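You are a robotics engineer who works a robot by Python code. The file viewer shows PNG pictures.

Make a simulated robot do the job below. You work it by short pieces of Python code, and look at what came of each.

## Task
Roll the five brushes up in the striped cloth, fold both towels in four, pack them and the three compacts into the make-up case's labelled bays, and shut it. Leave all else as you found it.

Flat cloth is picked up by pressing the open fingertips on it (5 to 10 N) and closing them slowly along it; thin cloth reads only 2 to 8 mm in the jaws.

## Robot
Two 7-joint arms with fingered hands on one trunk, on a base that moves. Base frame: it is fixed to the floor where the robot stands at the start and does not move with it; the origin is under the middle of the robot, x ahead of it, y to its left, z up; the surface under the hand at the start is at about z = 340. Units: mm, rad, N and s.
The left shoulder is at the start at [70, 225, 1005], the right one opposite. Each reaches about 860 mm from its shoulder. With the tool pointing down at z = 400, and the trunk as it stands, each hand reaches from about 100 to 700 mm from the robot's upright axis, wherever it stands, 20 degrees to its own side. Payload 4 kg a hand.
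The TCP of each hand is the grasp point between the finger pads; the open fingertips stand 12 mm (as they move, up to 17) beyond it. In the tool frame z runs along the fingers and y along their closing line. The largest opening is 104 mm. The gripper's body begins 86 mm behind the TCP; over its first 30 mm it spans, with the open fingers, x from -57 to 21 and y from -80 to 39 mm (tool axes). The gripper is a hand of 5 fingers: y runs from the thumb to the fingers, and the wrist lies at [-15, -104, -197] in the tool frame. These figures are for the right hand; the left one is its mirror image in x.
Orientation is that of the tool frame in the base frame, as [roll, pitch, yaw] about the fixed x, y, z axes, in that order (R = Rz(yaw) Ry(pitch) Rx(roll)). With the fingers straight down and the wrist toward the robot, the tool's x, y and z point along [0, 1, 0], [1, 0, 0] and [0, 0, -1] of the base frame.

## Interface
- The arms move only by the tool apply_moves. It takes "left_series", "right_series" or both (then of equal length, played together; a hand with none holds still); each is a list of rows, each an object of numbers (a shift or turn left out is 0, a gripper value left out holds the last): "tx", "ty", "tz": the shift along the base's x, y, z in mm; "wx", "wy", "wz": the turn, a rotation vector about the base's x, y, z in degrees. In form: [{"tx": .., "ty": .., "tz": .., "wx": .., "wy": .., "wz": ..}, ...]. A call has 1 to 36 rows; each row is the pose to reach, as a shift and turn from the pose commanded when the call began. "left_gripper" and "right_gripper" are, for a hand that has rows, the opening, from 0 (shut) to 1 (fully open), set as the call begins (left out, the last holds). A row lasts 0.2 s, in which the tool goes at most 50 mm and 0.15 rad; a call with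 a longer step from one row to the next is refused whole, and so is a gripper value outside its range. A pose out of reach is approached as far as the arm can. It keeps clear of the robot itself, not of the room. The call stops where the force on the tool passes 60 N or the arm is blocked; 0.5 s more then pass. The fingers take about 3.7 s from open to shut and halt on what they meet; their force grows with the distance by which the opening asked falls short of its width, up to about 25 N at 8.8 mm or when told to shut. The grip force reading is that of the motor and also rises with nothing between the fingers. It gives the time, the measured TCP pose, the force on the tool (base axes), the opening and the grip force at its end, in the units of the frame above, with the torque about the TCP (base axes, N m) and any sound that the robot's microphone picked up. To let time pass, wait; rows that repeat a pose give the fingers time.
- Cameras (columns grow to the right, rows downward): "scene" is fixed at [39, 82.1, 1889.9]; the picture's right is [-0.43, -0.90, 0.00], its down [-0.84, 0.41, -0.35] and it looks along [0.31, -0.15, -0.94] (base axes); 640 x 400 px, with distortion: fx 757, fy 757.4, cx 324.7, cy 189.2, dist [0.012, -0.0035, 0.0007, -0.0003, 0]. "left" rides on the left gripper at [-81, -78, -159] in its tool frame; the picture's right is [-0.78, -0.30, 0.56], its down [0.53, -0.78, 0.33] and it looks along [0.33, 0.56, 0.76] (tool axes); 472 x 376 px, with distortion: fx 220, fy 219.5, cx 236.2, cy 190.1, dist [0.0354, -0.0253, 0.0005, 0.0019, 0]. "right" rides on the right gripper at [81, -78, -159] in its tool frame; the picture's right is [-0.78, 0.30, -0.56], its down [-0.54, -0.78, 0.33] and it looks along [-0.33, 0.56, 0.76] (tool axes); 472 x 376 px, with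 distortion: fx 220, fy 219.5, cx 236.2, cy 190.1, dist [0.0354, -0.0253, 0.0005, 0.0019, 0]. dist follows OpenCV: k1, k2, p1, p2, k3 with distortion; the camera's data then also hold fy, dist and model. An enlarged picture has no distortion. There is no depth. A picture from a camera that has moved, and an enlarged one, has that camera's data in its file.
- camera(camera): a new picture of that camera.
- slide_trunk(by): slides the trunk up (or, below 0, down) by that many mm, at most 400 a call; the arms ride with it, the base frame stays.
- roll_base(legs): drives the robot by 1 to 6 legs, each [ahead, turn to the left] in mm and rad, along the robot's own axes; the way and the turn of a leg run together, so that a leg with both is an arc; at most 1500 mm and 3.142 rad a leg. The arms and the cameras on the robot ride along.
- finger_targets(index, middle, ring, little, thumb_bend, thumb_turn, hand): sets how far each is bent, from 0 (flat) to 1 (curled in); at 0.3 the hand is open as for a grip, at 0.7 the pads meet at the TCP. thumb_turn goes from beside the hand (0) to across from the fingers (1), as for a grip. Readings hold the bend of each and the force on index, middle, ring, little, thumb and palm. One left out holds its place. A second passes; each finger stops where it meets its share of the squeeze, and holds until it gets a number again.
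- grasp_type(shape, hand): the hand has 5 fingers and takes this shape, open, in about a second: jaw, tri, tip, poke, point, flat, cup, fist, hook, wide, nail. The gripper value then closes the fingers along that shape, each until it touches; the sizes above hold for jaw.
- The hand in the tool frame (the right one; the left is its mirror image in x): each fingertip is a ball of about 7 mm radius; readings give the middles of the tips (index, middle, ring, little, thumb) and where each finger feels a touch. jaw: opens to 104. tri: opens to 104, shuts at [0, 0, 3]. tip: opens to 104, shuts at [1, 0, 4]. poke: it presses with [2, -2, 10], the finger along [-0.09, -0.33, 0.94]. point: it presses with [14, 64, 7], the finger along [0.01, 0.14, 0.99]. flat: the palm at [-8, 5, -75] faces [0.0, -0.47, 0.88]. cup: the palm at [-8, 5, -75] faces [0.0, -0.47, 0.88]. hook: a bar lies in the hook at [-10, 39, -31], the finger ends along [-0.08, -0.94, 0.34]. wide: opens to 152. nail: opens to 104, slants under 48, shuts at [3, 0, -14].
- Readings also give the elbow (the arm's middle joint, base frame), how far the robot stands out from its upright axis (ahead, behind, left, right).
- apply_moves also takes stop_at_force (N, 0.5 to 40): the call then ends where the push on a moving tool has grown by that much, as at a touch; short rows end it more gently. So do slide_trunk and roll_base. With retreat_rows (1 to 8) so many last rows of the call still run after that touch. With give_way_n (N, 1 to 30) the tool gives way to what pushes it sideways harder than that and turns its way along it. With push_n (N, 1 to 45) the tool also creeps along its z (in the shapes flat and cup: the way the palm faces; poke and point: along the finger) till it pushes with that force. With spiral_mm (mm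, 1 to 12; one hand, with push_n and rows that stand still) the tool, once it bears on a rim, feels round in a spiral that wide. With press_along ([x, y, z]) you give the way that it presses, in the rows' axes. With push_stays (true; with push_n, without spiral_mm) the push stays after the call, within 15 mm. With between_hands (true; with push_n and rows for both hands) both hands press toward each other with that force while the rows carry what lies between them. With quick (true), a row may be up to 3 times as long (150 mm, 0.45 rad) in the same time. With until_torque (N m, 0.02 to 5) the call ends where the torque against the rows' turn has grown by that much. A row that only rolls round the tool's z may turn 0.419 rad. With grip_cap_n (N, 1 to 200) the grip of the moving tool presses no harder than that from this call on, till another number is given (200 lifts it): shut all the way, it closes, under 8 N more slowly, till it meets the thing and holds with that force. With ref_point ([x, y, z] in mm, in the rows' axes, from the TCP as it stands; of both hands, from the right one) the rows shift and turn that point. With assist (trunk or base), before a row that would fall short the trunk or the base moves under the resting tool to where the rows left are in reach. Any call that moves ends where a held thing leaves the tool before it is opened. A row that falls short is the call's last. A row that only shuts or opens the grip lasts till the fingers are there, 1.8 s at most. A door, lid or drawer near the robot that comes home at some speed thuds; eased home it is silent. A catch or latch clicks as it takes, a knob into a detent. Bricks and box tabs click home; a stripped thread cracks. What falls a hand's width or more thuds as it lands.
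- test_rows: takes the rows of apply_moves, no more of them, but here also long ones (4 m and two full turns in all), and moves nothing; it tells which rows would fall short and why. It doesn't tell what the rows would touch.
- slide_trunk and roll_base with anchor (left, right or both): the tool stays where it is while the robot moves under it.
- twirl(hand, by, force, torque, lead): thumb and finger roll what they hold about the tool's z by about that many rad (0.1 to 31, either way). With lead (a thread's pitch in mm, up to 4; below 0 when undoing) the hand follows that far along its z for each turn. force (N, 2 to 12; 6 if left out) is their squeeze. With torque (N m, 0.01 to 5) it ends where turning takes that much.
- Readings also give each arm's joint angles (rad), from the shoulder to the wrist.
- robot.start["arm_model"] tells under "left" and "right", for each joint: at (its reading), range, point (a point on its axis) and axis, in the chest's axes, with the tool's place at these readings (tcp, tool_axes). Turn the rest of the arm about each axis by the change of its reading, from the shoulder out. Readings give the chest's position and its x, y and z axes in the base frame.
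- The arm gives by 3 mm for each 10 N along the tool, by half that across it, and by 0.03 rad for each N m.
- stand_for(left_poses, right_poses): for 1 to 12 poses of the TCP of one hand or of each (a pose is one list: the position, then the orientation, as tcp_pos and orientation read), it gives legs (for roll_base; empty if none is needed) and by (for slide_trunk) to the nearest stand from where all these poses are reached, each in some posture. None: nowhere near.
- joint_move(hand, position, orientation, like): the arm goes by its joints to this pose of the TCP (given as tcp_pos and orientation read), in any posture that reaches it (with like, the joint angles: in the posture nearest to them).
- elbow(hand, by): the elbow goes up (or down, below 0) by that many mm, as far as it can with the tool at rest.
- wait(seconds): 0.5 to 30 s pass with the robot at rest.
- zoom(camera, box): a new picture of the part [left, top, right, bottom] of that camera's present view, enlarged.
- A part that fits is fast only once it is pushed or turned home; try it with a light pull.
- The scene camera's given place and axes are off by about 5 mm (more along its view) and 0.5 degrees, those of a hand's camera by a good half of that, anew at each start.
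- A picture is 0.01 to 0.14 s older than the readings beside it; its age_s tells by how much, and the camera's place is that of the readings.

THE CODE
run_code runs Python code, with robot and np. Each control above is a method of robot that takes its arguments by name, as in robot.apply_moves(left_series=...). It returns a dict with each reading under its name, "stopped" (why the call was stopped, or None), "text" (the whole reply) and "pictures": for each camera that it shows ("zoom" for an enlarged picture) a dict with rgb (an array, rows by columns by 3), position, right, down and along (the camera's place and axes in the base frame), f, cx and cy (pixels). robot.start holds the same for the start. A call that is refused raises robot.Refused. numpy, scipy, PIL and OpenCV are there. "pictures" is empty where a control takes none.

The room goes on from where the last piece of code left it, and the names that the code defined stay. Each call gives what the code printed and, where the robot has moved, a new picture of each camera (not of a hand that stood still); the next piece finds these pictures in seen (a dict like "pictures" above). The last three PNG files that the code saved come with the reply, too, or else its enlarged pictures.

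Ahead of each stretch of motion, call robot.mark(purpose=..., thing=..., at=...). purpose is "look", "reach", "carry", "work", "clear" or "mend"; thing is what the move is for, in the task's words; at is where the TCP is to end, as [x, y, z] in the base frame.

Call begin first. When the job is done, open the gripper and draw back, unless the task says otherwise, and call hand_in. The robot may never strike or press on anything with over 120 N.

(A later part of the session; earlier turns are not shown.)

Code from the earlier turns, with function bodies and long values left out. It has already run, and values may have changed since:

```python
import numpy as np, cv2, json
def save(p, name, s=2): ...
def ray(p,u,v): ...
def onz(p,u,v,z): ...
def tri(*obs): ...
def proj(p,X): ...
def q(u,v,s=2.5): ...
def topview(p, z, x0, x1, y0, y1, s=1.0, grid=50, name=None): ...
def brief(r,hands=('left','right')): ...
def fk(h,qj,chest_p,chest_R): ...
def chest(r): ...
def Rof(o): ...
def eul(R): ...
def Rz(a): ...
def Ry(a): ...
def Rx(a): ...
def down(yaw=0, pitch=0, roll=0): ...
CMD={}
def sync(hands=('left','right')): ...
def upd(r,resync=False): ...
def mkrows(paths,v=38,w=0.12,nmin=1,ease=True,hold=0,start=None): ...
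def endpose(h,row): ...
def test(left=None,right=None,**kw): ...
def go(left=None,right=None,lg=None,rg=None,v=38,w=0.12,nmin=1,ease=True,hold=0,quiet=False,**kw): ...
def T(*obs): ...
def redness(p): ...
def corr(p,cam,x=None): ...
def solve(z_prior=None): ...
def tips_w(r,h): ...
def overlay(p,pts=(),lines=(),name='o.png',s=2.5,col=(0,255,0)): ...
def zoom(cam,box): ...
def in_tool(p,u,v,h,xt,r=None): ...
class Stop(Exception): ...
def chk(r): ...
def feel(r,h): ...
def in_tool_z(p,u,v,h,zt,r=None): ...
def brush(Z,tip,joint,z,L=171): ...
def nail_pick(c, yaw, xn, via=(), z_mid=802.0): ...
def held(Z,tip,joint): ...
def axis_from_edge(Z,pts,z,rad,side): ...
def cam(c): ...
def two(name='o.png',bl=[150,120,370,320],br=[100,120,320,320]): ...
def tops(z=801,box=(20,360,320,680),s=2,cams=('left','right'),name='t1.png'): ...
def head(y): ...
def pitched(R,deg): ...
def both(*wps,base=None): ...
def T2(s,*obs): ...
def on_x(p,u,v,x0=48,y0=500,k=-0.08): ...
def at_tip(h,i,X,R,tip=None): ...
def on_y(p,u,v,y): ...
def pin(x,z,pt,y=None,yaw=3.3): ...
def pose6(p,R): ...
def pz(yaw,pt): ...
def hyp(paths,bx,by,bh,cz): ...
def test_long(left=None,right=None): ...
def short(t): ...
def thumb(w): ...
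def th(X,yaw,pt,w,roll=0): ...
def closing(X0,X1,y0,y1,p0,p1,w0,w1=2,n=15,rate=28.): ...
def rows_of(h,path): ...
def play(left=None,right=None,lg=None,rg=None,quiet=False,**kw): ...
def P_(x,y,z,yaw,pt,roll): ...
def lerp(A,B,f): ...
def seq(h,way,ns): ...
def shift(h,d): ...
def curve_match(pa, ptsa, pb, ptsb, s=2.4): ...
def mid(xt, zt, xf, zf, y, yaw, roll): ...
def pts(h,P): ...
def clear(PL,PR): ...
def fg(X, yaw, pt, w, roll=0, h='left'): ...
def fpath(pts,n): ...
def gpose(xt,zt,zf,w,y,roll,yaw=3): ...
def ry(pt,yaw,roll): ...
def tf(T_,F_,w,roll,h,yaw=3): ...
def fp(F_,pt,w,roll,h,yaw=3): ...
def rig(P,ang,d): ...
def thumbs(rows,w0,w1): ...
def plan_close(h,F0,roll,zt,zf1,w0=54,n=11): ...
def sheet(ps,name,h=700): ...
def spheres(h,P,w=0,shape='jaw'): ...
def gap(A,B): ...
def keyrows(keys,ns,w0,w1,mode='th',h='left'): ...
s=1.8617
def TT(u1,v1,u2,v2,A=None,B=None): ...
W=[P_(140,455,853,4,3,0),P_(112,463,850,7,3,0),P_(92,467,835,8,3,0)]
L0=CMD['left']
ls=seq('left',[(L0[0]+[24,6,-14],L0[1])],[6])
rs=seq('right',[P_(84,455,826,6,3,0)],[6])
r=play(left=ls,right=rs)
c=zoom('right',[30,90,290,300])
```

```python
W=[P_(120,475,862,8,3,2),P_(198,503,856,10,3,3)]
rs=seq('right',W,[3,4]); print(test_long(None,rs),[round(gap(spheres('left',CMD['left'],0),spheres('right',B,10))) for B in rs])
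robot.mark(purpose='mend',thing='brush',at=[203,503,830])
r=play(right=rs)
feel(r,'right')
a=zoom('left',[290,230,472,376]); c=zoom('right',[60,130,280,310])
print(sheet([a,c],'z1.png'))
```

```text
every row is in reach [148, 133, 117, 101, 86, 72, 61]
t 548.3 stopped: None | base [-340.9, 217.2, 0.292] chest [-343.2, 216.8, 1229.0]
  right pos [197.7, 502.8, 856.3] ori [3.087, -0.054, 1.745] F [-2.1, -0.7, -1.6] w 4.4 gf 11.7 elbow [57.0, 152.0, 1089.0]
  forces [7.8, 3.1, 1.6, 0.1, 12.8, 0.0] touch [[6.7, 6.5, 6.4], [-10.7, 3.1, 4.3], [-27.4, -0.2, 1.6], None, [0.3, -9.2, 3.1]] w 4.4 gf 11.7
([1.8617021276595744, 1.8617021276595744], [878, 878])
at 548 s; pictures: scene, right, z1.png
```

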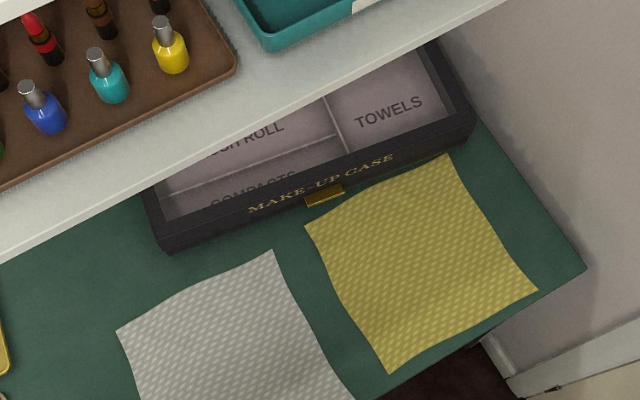

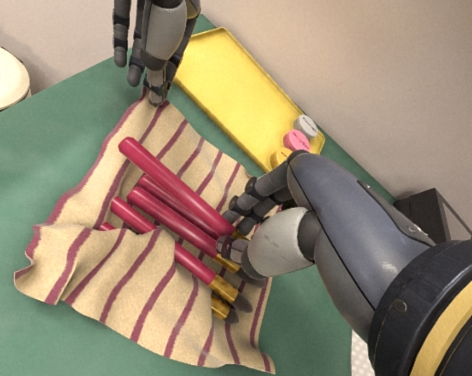

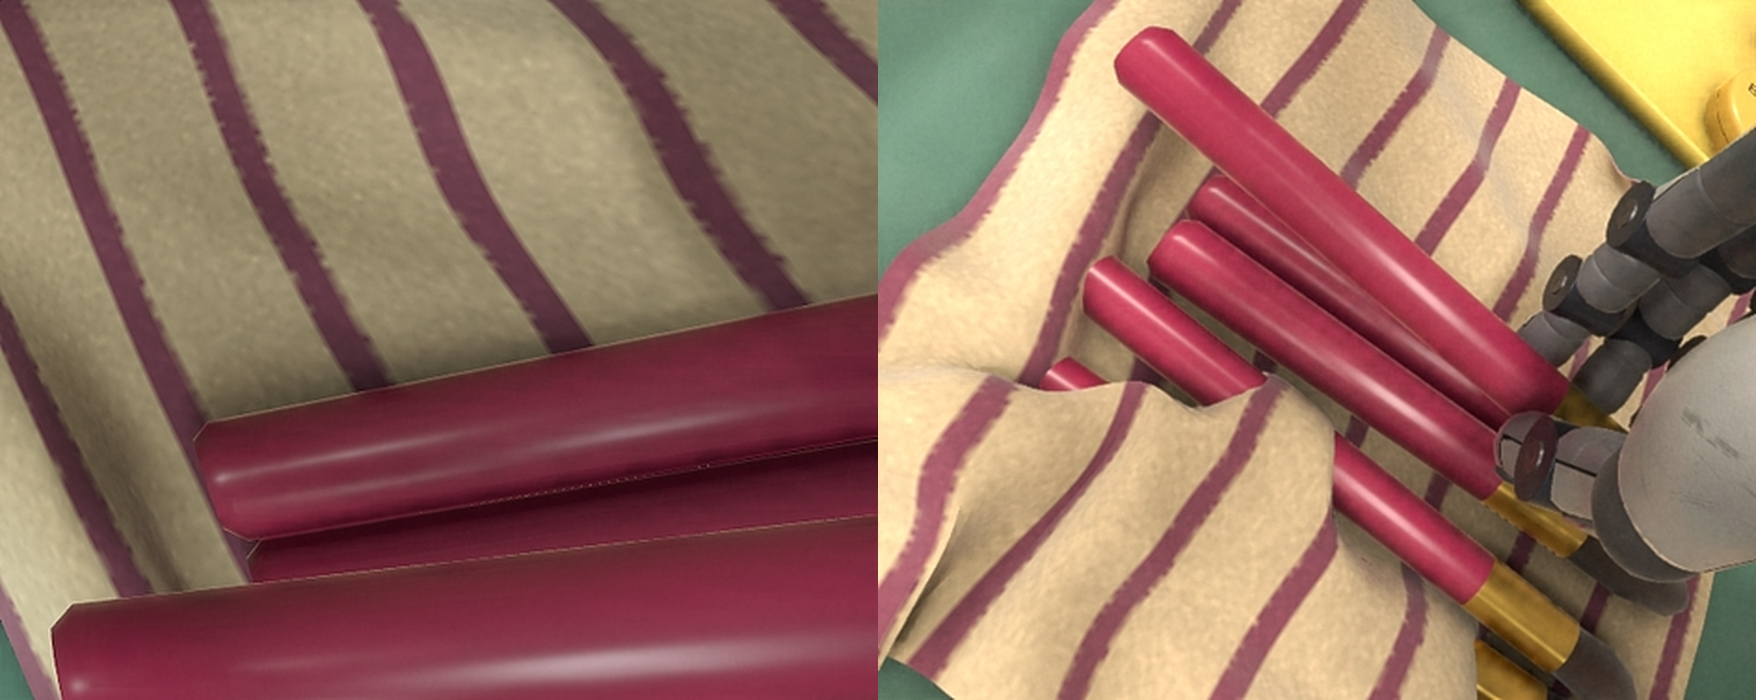

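```python
def T3(u1,v1,u2,v2): return T2(s,(a,u1,v1),(c,u2-878,v2))
print('D end',T3(55,680,1128,45))
print('A end',T3(205,482,1200,192))
for nm,(u,v) in {'B end':(1163,240),'B jun':(1500,480),'C end':(1095,272),'C jun':(1480,585),'E end':(1058,368),'D jun':(1562,398)}.items():
    print(nm,[onz(c,*q(u-878,v,s),z).round(1) for z in ((811,) if nm[0]!='D' else (853,))])
print(c['position'],a['position'])
tops(810,(60,260,390,660),3,cams=('right',))
```

```text
D end (array([196.1, 615.9, 857.3]), [0.4, 0.4])
A end (array([206.5, 594.9, 808.3]), [0.0, 0.0])
B end [array([189.5, 592.1, 811. ])]
B jun [array([193.2, 490.9, 811. ])]
C end [array([174., 597., 811.])]
C jun [array([168.7, 482.5, 811. ])]
E end [array([153.4, 587.6, 811. ])]
D jun [array([198.2, 501.4, 853. ])]
[ 100.   558.5 1012.8] [ 236.3  587.9 1011.8]
at 551 s; pictures: t1.png
```

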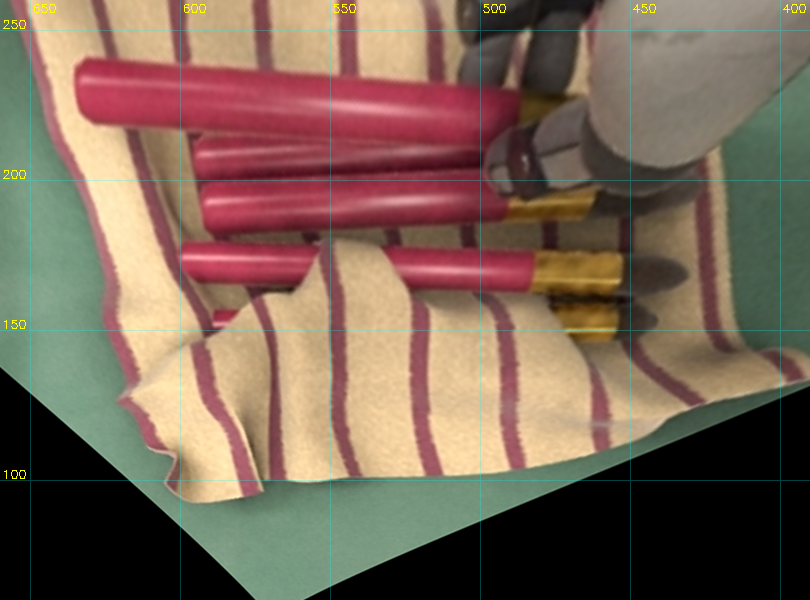

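```python
W=[P_(201,495,840,11,3,1.5),P_(201.5,494,829,11,3,1.2)]
rs=seq('right',W,[2,3])
r=play(right=rs,quiet=True); print(r['right_contact_force'],r['right_tcp_pos']); feel(r,'right')
r=play(right=[CMD['right']]*3,rg=22/104)
c=zoom('right',[40,110,290,310]); save(c,'z1.png',2)
```

```text
[-0.3, 0.3, 4.5] [201.5, 494.2, 828.9]
  forces [7.8, 4.0, 2.4, 0.1, 13.8, 0.0] touch [[6.2, 6.7, 5.1], [-10.5, 4.2, 3.9], [-26.5, 0.5, 0.9], None, [0.4, -8.9, 2.3]] w 5.1 gf 12.0
t 556.7 stopped: None | base [-340.9, 217.2, 0.292] chest [-343.0, 217.0, 1229.0]
  right pos [201.6, 494.2, 828.7] ori [3.089, -0.026, 1.764] F [0.0, 0.7, 2.7] w 21.8 gf 0.1 elbow [52.0, 150.0, 1078.0]
at 557 s; pictures: scene, right, z1.png
```

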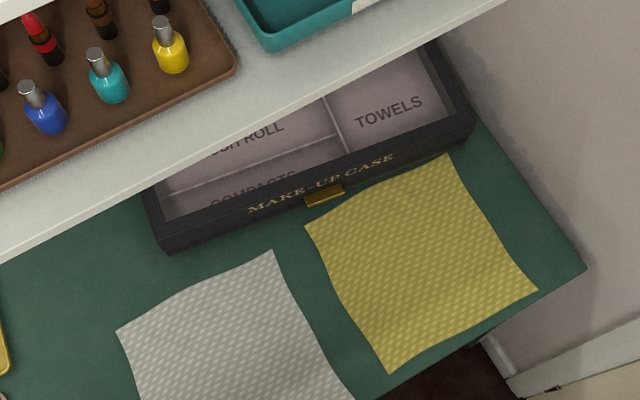

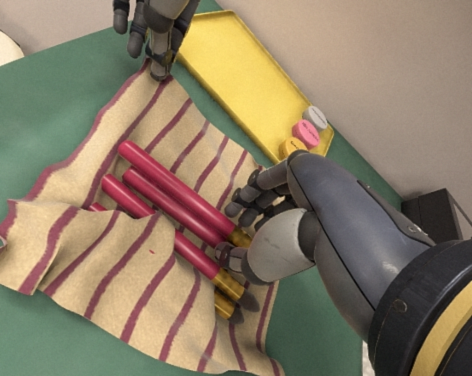

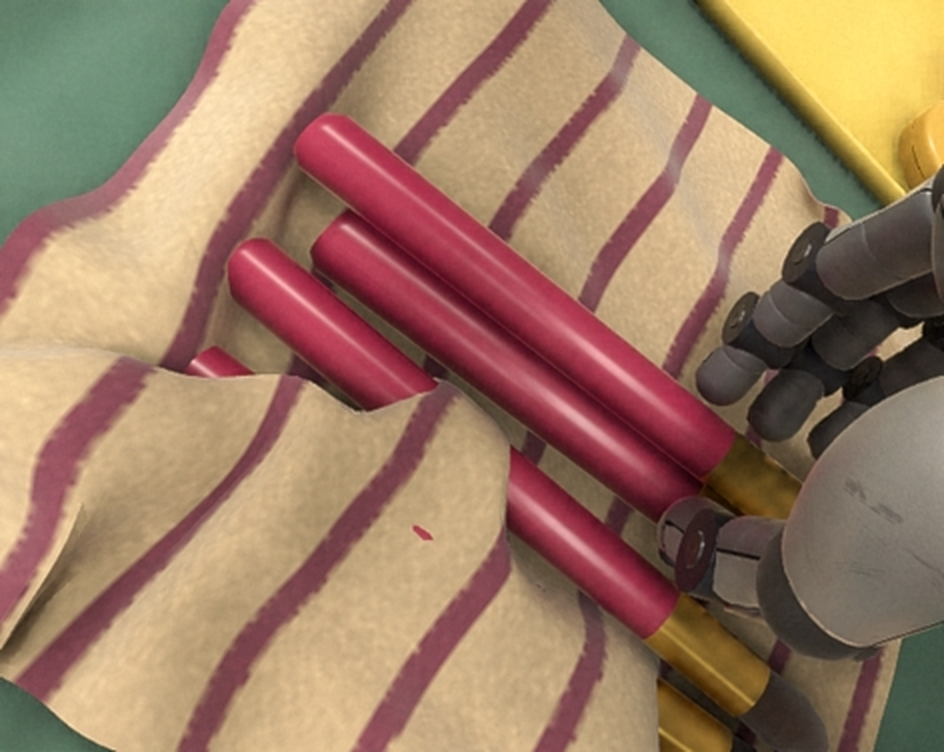

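```python
L0=CMD['left']
WR=[P_(200,494,850,10,3,1),P_(150,490,858,7,2,0),P_(108,488,835,6,0.6,0)]
WL=[P_(291,649,828,12,-3,-10),P_(290,649,822,12,-2,-6),P_(288,648,816,12,0,-3)]
rs=seq('right',WR,[2,3,3]); ls=seq('left',WL,[2,3,3]); print(test_long(ls,rs))
robot.mark(purpose='mend',thing='striped cloth',at=[108,488,812])
r=play(left=ls,right=rs,rg=30/104)
p_prev=c
c=zoom('right',[60,130,310,330]); save(c,'z1.png',2)
tops(803,(50,260,370,660),3,cams=('right',))
```

```text
every row is in reach
t 561.5 stopped: None | base [-340.9, 217.2, 0.292] chest [-343.2, 217.0, 1229.3]
  left pos [287.9, 647.5, 816.3] ori [3.14, 0.054, 1.78] F [0.8, -2.5, -0.8] w 0.0 gf 15.8 elbow [-119.0, 660.0, 1097.0]
  right pos [107.2, 488.2, 835.2] ori [3.126, -0.003, 1.677] F [2.2, -1.3, 1.8] w 28.4 gf 0.1 elbow [40.0, 154.0, 1062.0]
at 562 s; pictures: scene, right, left, z1.png, t1.png
```

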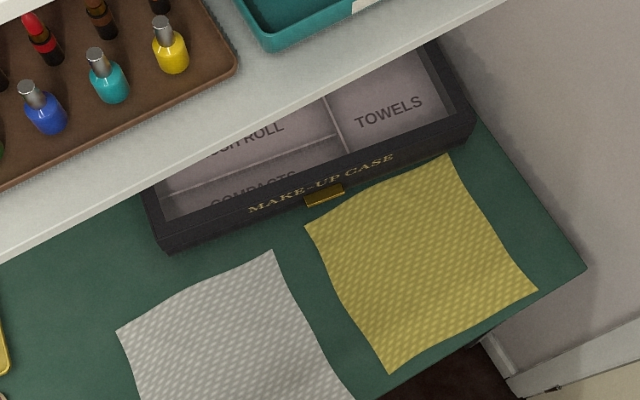

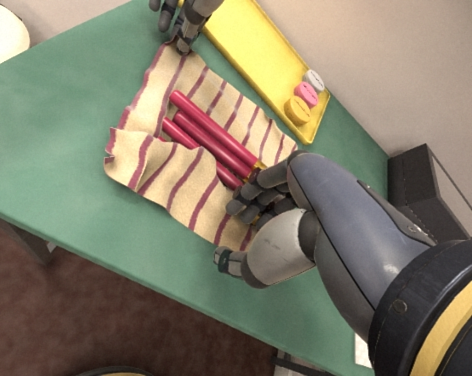

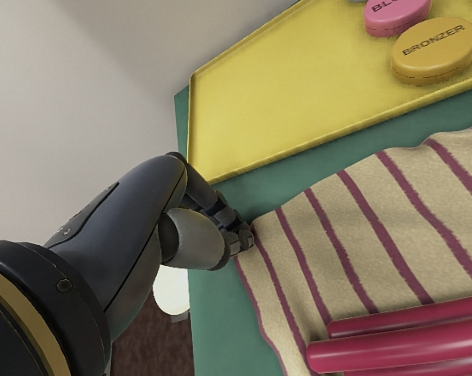

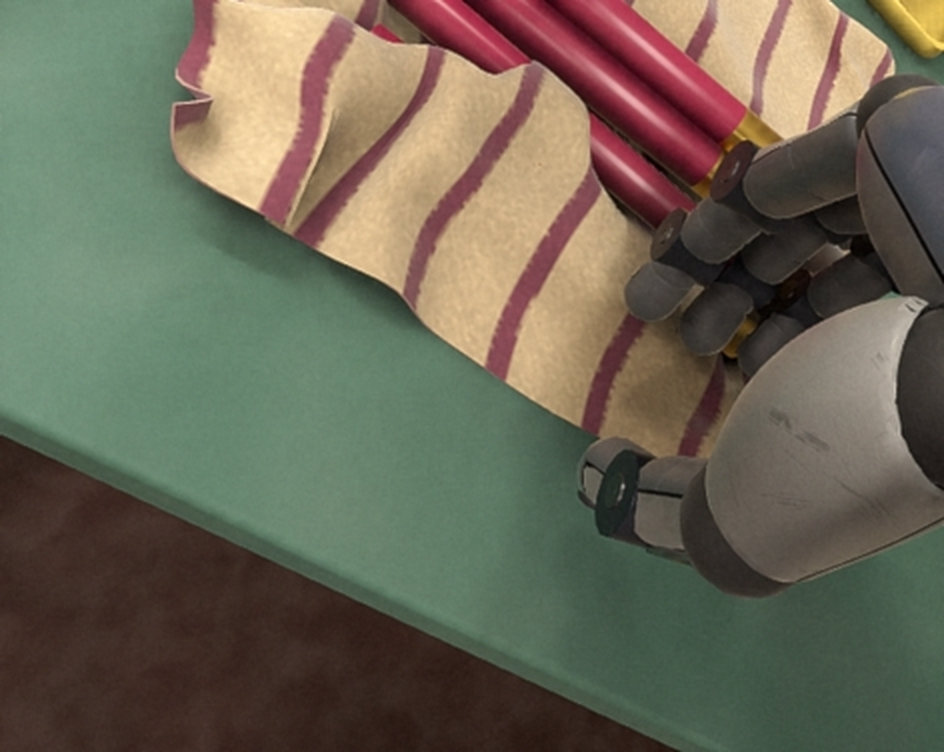

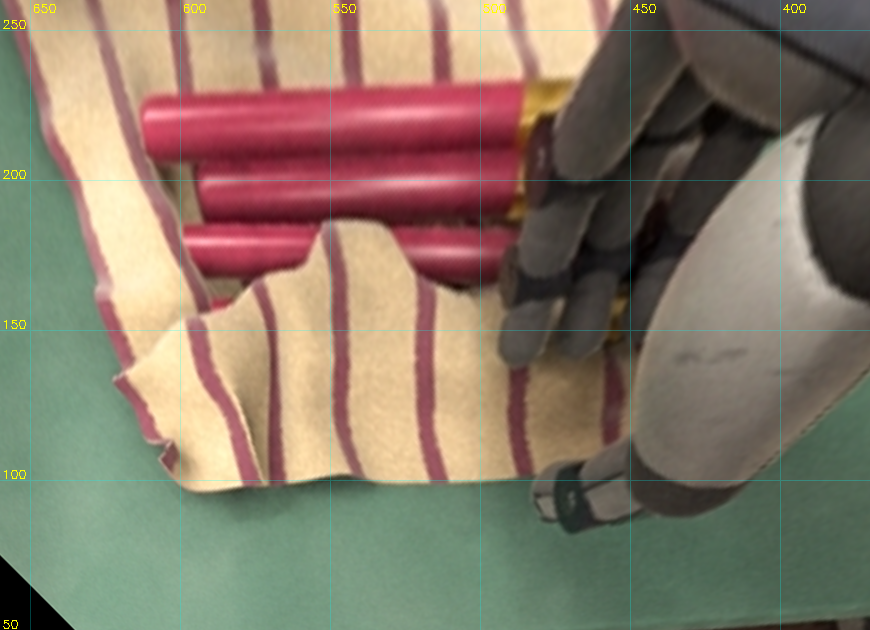

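```python
P0=P_(119.5,489,812.5,4,0.6,0)
r=play(right=seq('right',[P_(119.5,489,822,4,0.6,0),P0],[2,3]),rg=21/104)
print(tips_w(r,'right'))
R0=CMD['right']
cl=[(R0[0]+np.array([-min(10.0,2.8*(i+1)),-0.2*min(4,i+1),0]),R0[1]) for i in range(7)]
r=play(right=cl,rg=0,grip_cap_n=20,push_n=6)
feel(r,'right')
c=zoom('right',[60,130,310,330]); save(c,'z1.png',2)
```

```text
t 566.1 stopped: None | base [-340.9, 217.2, 0.292] chest [-343.6, 216.7, 1229.5]
  right pos [119.3, 489.9, 814.2] ori [3.128, -0.004, 1.639] F [-0.6, -2.1, 6.6] w 21.3 gf 0.0 elbow [34.0, 161.0, 1059.0]
[[135.9 497.2 809.9]
 [136.3 479.8 812. ]
 [139.4 463.3 815.1]
 [142.1 448.5 826.6]
 [101.1 488.9 811.7]]
t 568.0 stopped: None | base [-340.9, 217.2, 0.292] chest [-343.3, 217.0, 1229.4]
  right pos [109.3, 488.8, 812.3] ori [3.131, -0.003, 1.639] F [0.9, 1.1, 5.1] w 0.0 gf 20.0 elbow [32.0, 160.0, 1056.0]
  forces [0.0, 0.0, 0.0, 0.0, 0.0, 0.1] touch None w 0.0 gf 20.0
at 568 s; pictures: scene, right, z1.png
```

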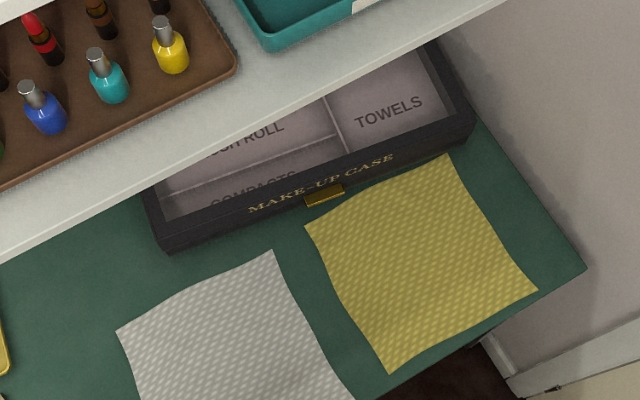

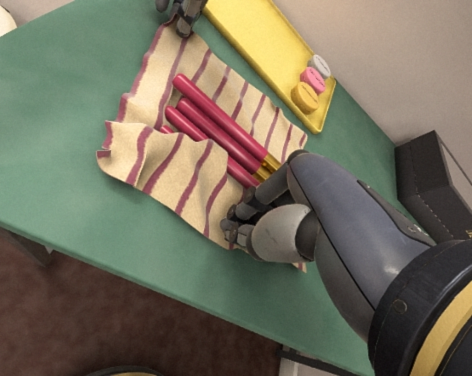

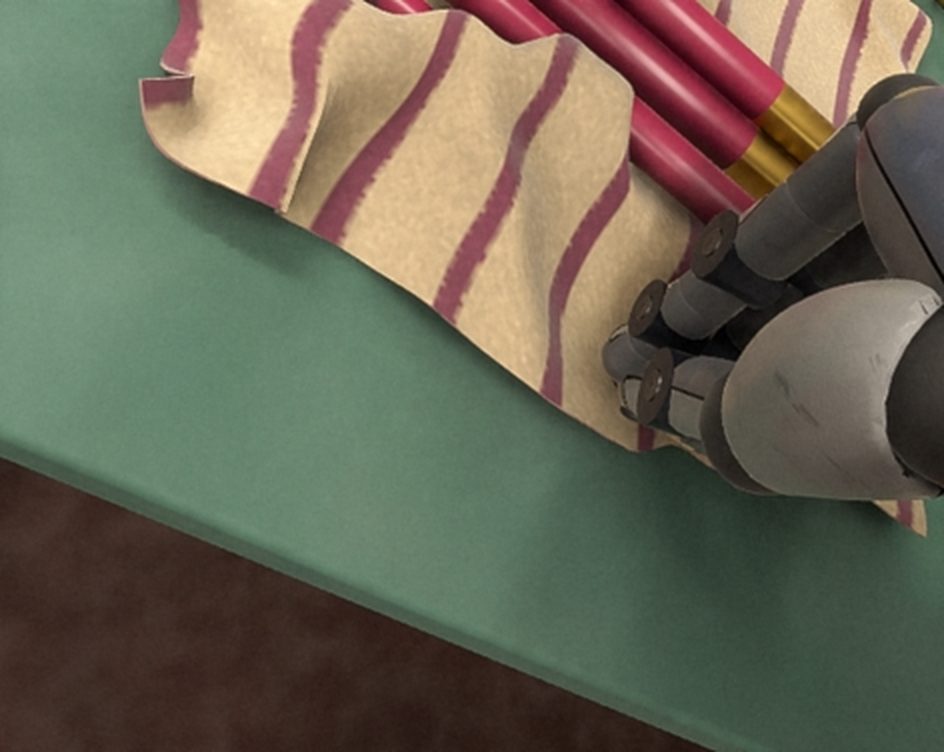

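```python
R0=CMD['right']
cl=[(R0[0]+np.array([-2.8*(i+1),-0.9*(i+1),0]),R0[1]) for i in range(8)]
r=play(right=cl,push_n=10)
print(r['left_contact_force'])
c=zoom('right',[60,100,310,300]); save(c,'z1.png',2)
tops(806,(40,340,370,690),2.4)
```

```text
t 570.2 stopped: None | base [-340.9, 217.2, 0.292] chest [-343.0, 216.6, 1229.4]
  right pos [90.9, 482.2, 812.6] ori [3.122, -0.007, 1.637] F [8.1, 0.3, 9.7] w 0.0 gf 19.4 elbow [30.0, 155.0, 1049.0]
[0.1, -3.0, -0.8]
at 571 s; pictures: scene, right, z1.png, t1.png
```

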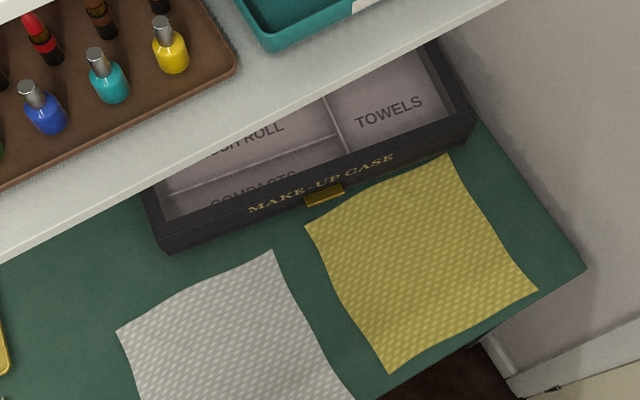

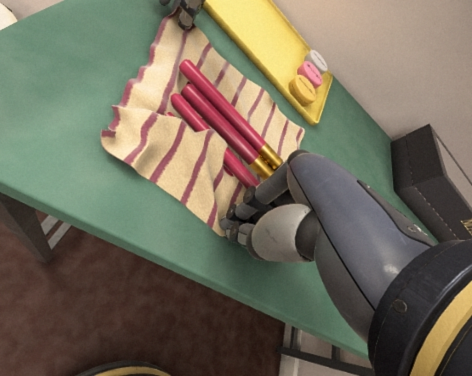

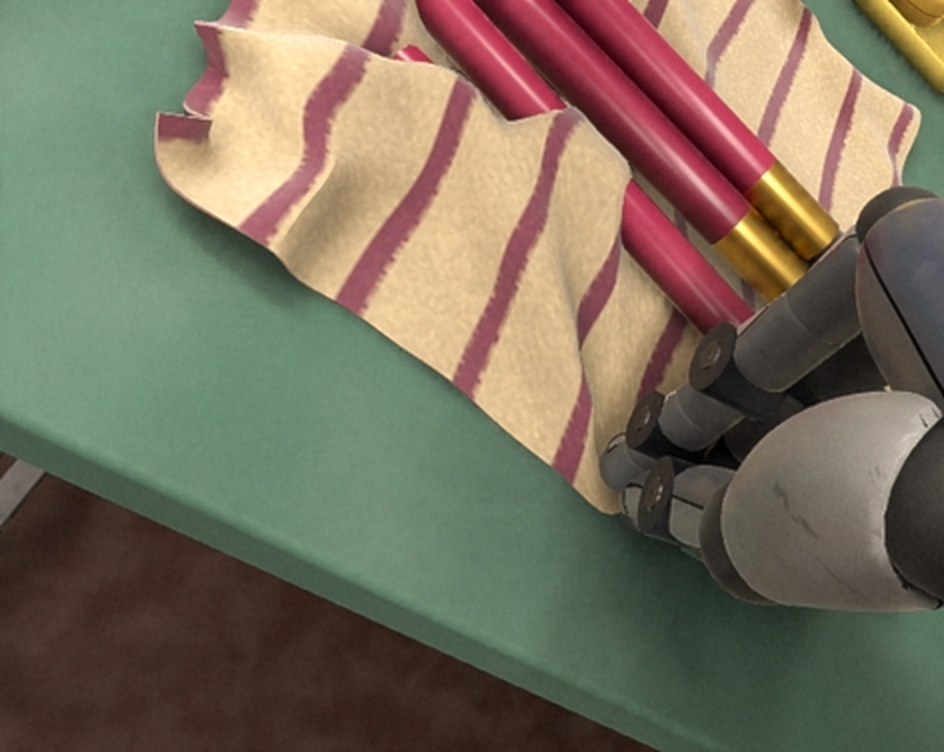

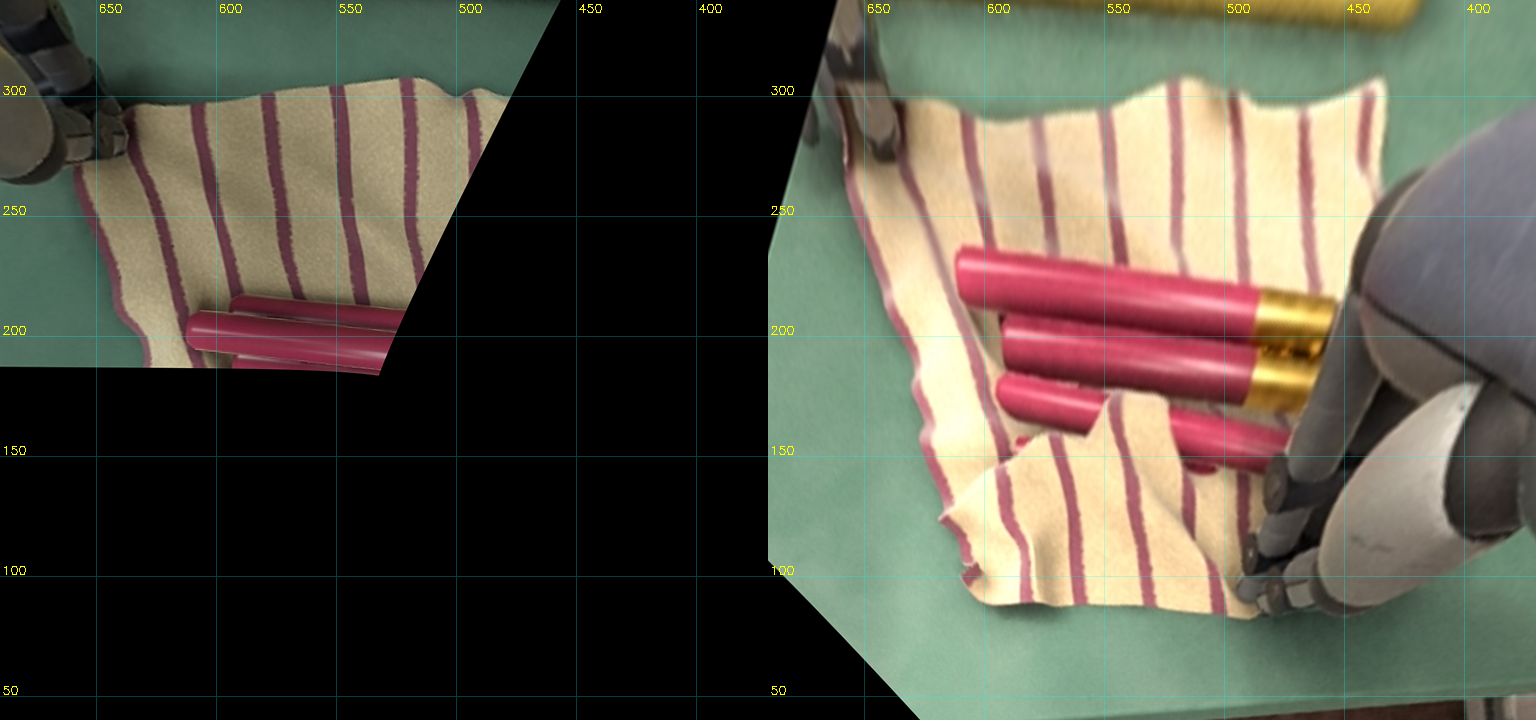

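```python
sync(['right'])
W=[P_(93,478,835,4,1,0),P_(118,425,858,-3,2,0)]
rs=seq('right',W,[2,3])
robot.mark(purpose='mend',thing='brush',at=[140,455,815])
r=play(right=rs,rg=26/104)
c=zoom('right',[100,140,300,300]); save(c,'z1.png',2)
tops(809,(50,260,370,660),3,cams=('right',))
```

```text
t 572.4 stopped: None | base [-340.9, 217.2, 0.292] chest [-343.0, 216.5, 1229.6]
  right pos [114.7, 423.7, 853.5] ori [3.117, 0.005, 1.524] F [0.1, 0.4, 1.4] w 24.6 gf 0.1 elbow [57.0, 109.0, 1060.0]
at 573 s; pictures: scene, right, z1.png, t1.png
```

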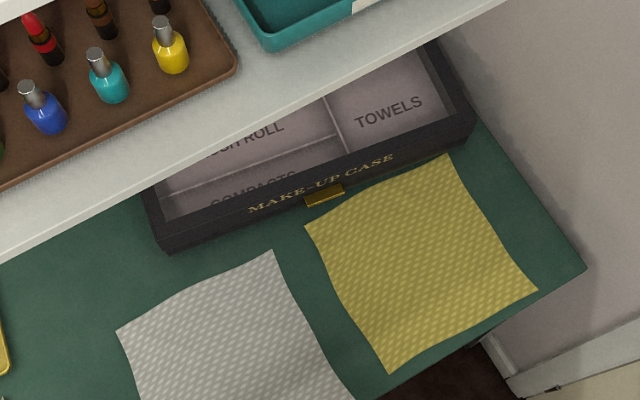

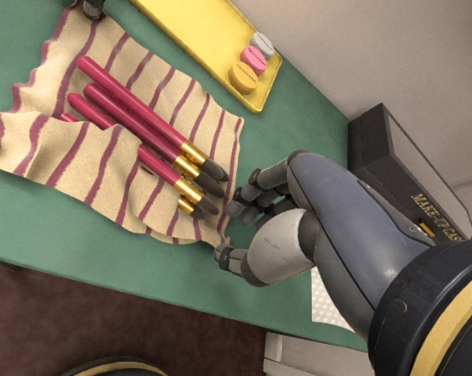

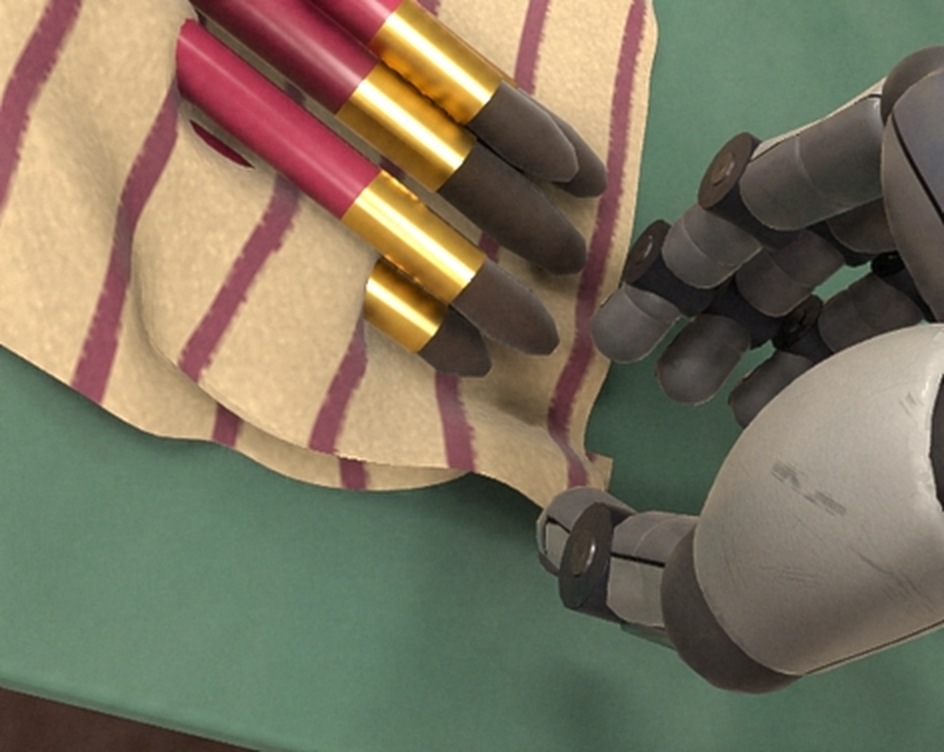

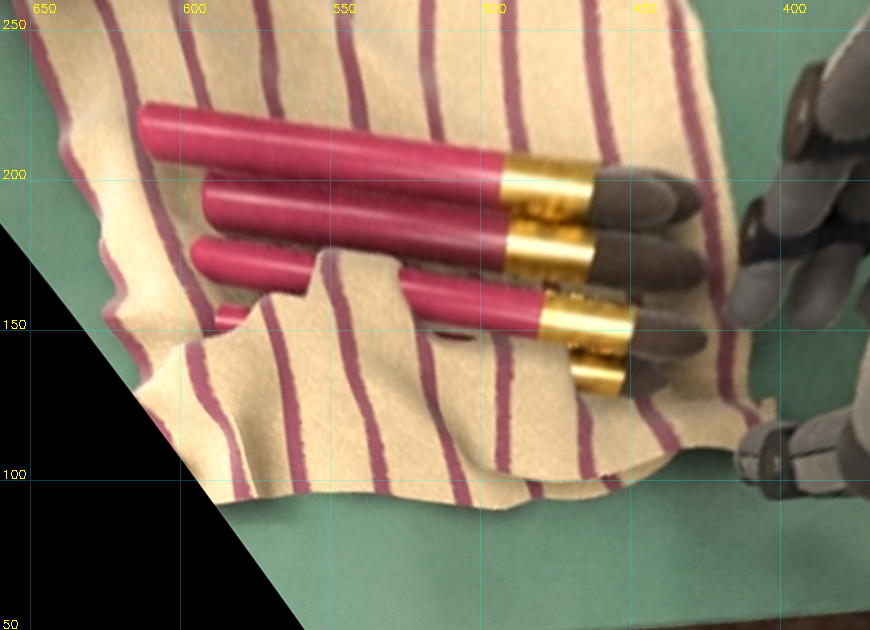

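```python
robot.mark(purpose='mend',thing='striped cloth',at=[105,603,815])
r=play(left=seq('left',[P_(290,632,814,8,0,-3)],[3]),quiet=True)
WL=[P_(290,632,814,8,0,-3),P_(289,634,840,8,1,-4),P_(190,625,868,3,4,-9),P_(108,612,858,0,6,-12)]
WR=[CMD['right'],CMD['right'],P_(124,440,850,-5,18,0),P_(128,452,842,-6,30,0)]
ls=seq('left',WL,[3,2,3,3]); rs=seq('right',WR,[3,2,3,3])
print(test_long(ls,rs),[round(gap(spheres('left',A,40),spheres('right',B,25))) for A,B in zip(ls,rs)])
pE=c
r=play(left=ls,right=rs,lg=40/104)
a=zoom('left',[190,170,400,350]); c=zoom('right',[110,170,290,320])
print(sheet([a,c],'z1.png'))
tops(808,(50,340,380,680),2.5)
```

```text
every row is in reach [109, 109, 109, 112, 115, 103, 86, 67, 52, 41, 38]
t 577.2 stopped: None | base [-340.9, 217.2, 0.292] chest [-342.4, 216.8, 1230.0]
  left pos [108.3, 611.7, 857.5] ori [3.036, 0.212, 1.575] F [1.8, -1.3, -1.1] w 39.2 gf 0.2 elbow [-297.0, 764.0, 1127.0]
  right pos [124.9, 450.8, 837.6] ori [2.628, 0.005, 1.467] F [-0.4, 0.4, 1.9] w 24.6 gf 0.1 elbow [-0.0, 157.0, 1016.0]
([1.8617021276595744, 1.8617021276595744], [878, 878])
at 577 s; pictures: scene, right, left, z1.png, t1.png
```

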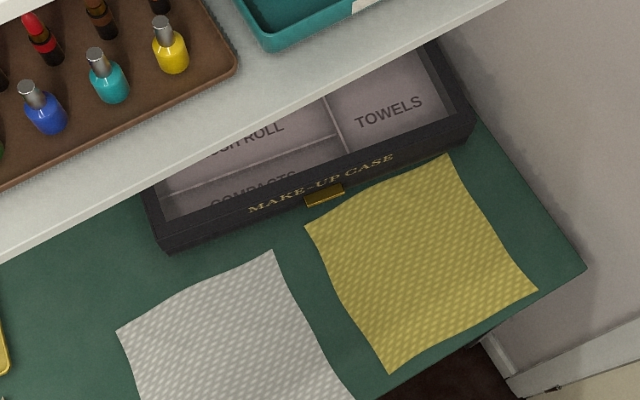

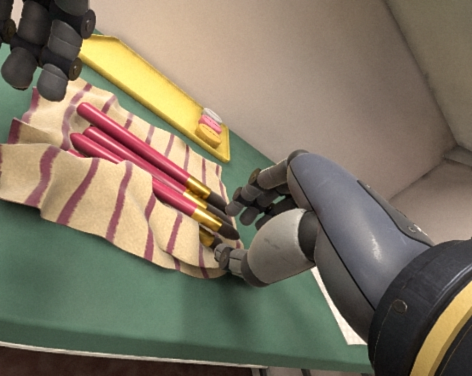

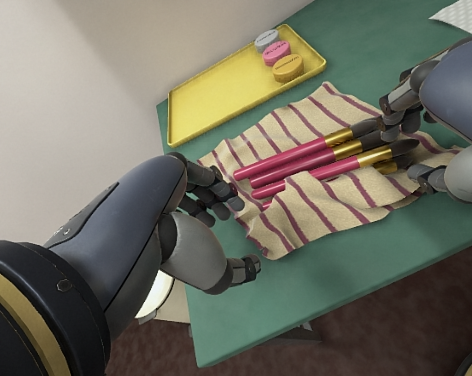

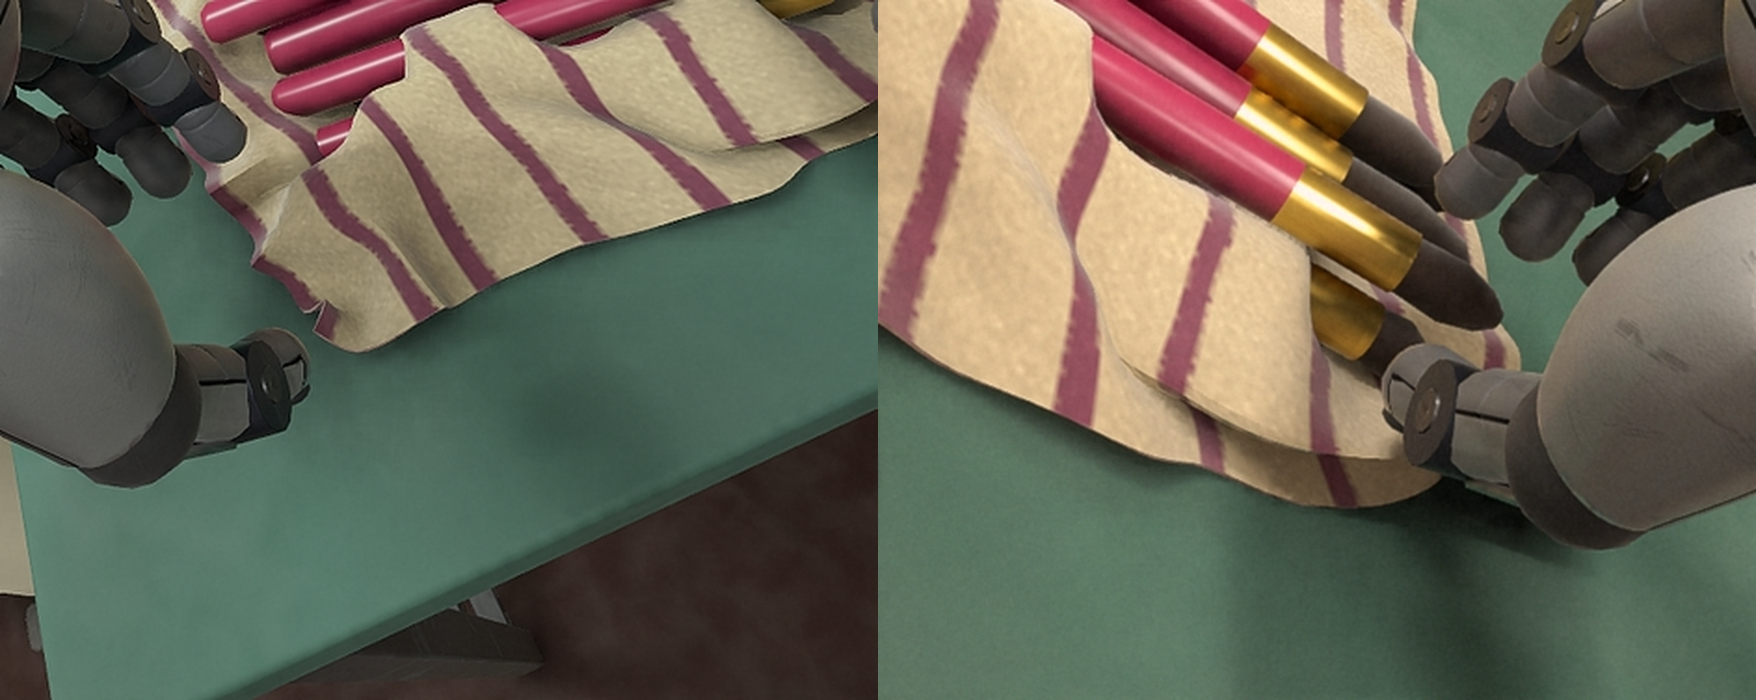

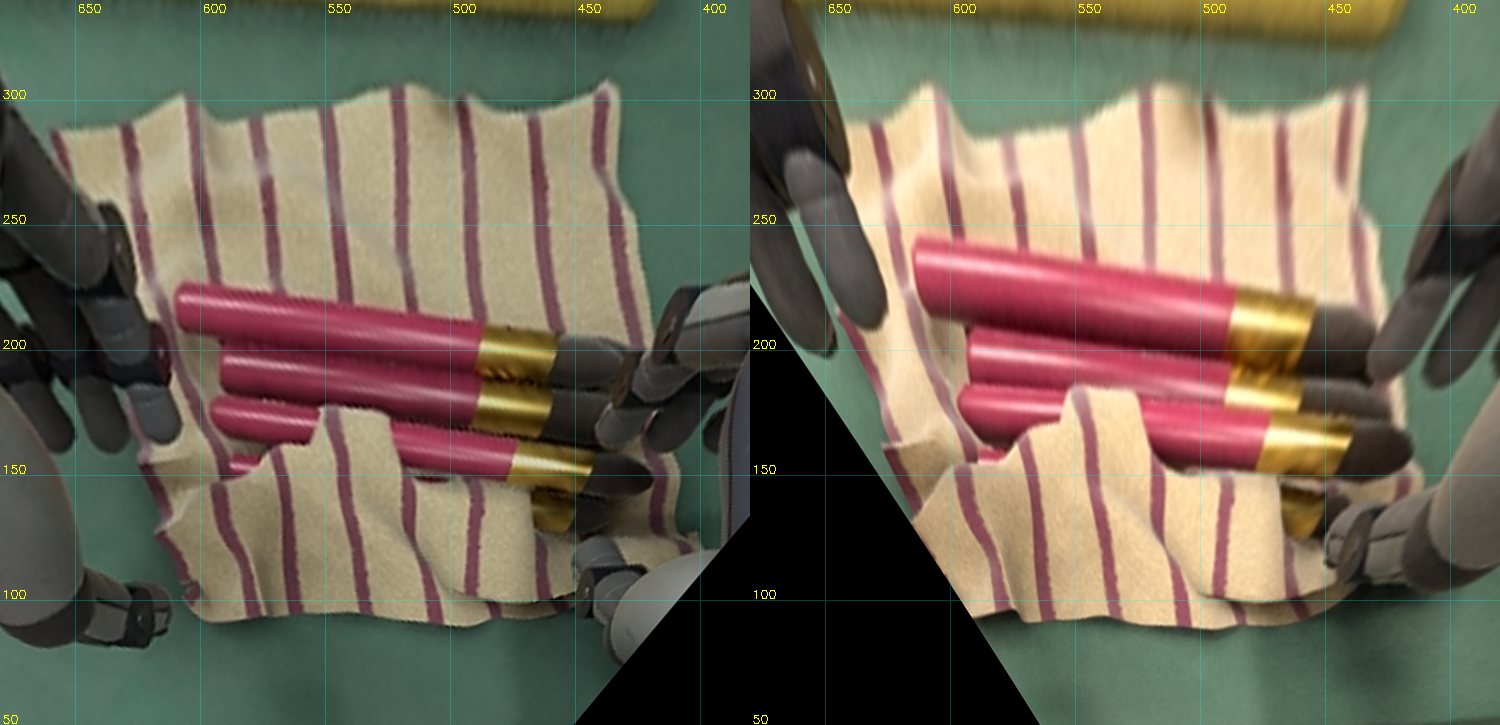

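```python
def T4(u1,v1,u2,v2): return tri((pE,*q(u1,v1,2)),(c,*q(u2-878,v2,s)))
print('C jun mid',T4(362,194,1290,194)); print('C fer end mid',T4(468,280,1410,266)); print('C tip',T4(552,345,1498,320))
print('E fer end mid',T4(430,328,1371,334)); print('B fer end',T4(457,168,1345,168))
for P,pts_ in ((pE,[(383,170),(342,218)]),):
    print([onz(P,*q(u,v,2),818).round(1) for u,v in pts_])
a2=zoom('left',[230,195,310,275]); c2=zoom('right',[0,120,110,230])
print(sheet([a2,c2],'z1.png'))
```

```text
C jun mid (array([149.1, 480. , 817.9]), [0.5, 0.5])
C fer end mid (array([142.1, 452.8, 821. ]), [0.6, 0.6])
C tip (array([138.2, 430.3, 821.9]), [0.3, 0.3])
E fer end mid (array([135.2, 452.2, 806.7]), [0.6, 0.6])
B fer end (array([169.5, 464.7, 815.7]), [0.7, 0.7])
[array([157. , 478.8, 818. ]), array([142. , 481.7, 818. ])]
([1.8617021276595744, 1.8617021276595744], [878, 878])
at 577 s; pictures: z1.png
```

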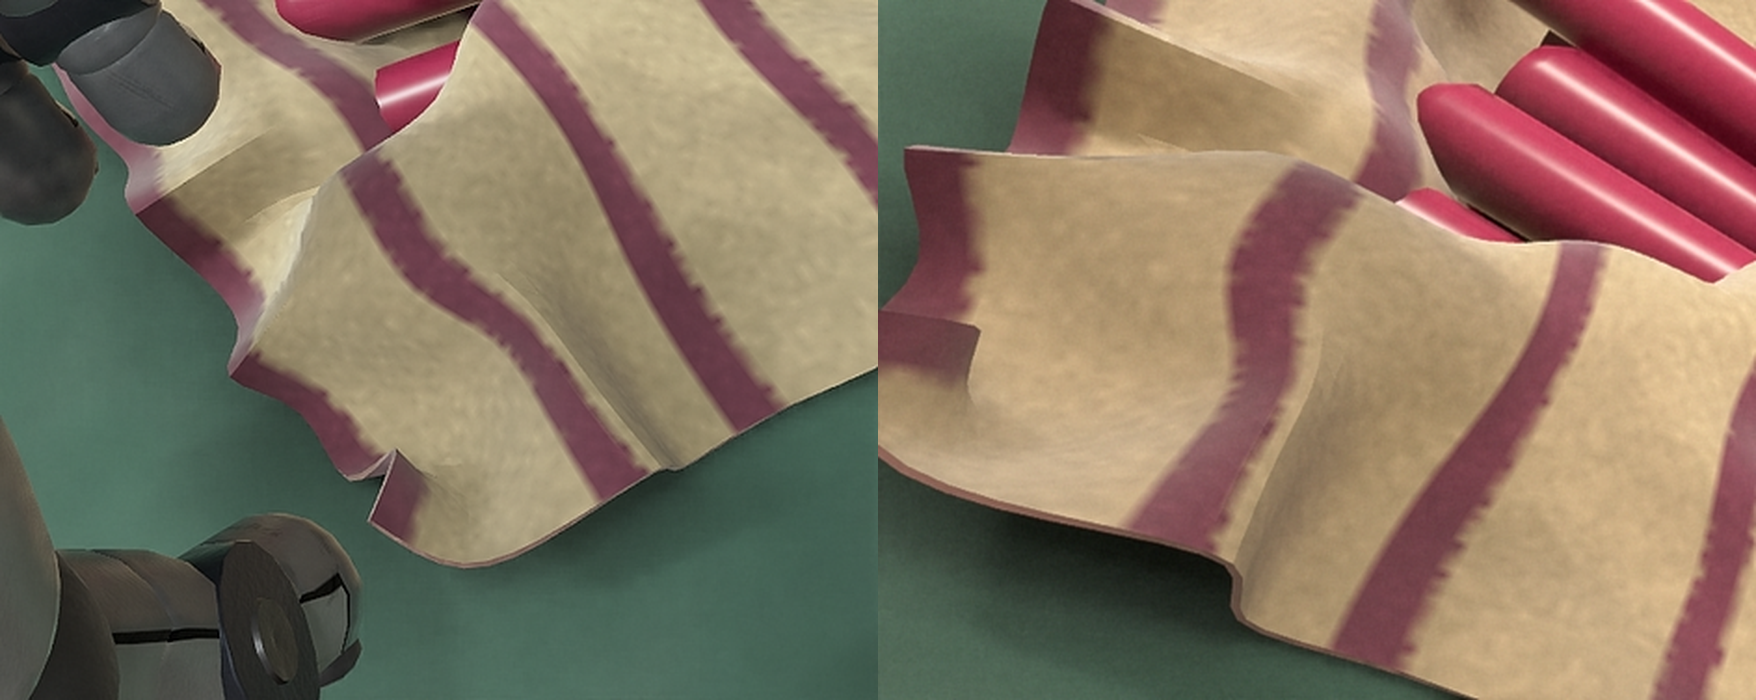

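```python
def T5(u1,v1,u2,v2): return T2(s,(a2,u1,v1),(c2,u2-878,v2))
print('stripe1 edge',T5(625,487,1172,540)); print('kink',T5(660,470,1235,570)); print('stripe2 edge',T5(757,420,1368,660)); print('ridge end',T5(230,374,905,150)); print('curl',T5(395,452,980,328)); print('ridge2',T5(135,210,1050,0))
print(onz(a2,*q(470,568,s),812),onz(a2,*q(370,520,s),818))
```

```text
stripe1 edge (array([ 90.6, 576.9, 814.6]), [0.3, 0.3])
kink (array([ 91.6, 572.6, 812.7]), [0.6, 0.6])
stripe2 edge (array([ 96.4, 561. , 802.3]), [0.4, 0.4])
ridge end (array([124.4, 617. , 810.4]), [0.3, 0.3])
curl (array([105.5, 599.8, 812.8]), [0.5, 0.5])
ridge2 (array([149.6, 621.9, 814.7]), [0.2, 0.2])
[ 89.7 596.8 812. ] [ 96.8 604.6 818. ]
at 577 s; pictures: none, as the robot has not moved
```

```python
WL=[th([74,592,828],0,28,40,-10),th([73,589,809],0,40,40,-10),th([99,588,807.6],0,40,40,-10)]
WR=[P_(138,455,846,-10,14,0),P_(143,456,840,-12,6,0),P_(143,456,825,-12,6,0)]
ls=seq('left',WL,[4,2,4]); rs=seq('right',WR,[4,2,4])
print(test_long(ls,rs),[round(gap(spheres('left',A,40),spheres('right',B,25))) for A,B in zip(ls,rs)])
robot.mark(purpose='mend',thing='striped cloth and brush',at=[143,456,825])
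r=play(left=ls,right=rs)
a=zoom('left',[190,200,340,320]); c=zoom('right',[150,170,300,300])
print(sheet([a,c],'z1.png')); print(tips_w(r,'left')[4],tips_w(r,'right'))
```

```text
every row is in reach [9, -9, 2, 18, 33, 49, 44, 40, 36, 33]
t 579.6 stopped: None | base [-340.9, 217.2, 0.292] chest [-343.5, 216.9, 1229.1]
  left pos [117.3, 591.1, 827.7] ori [2.445, 0.174, 1.575] F [0.2, -2.1, 3.2] w 38.9 gf 0.1 elbow [-391.0, 656.0, 974.0]
  right pos [138.7, 454.9, 820.8] ori [3.047, 0.007, 1.364] F [0.8, -0.2, 2.6] w 24.6 gf 0.0 elbow [27.0, 158.0, 1047.0]
([1.8617021276595744, 1.8617021276595744], [878, 878])
[ 98.6 587.5 808.2] [[160.1 456.1 818.6]
 [156.4 440.1 818.8]
 [153.  424.4 823.4]
 [150.1 408.6 835.5]
 [118.5 459.3 816.1]]
at 580 s; pictures: scene, right, left, z1.png
```

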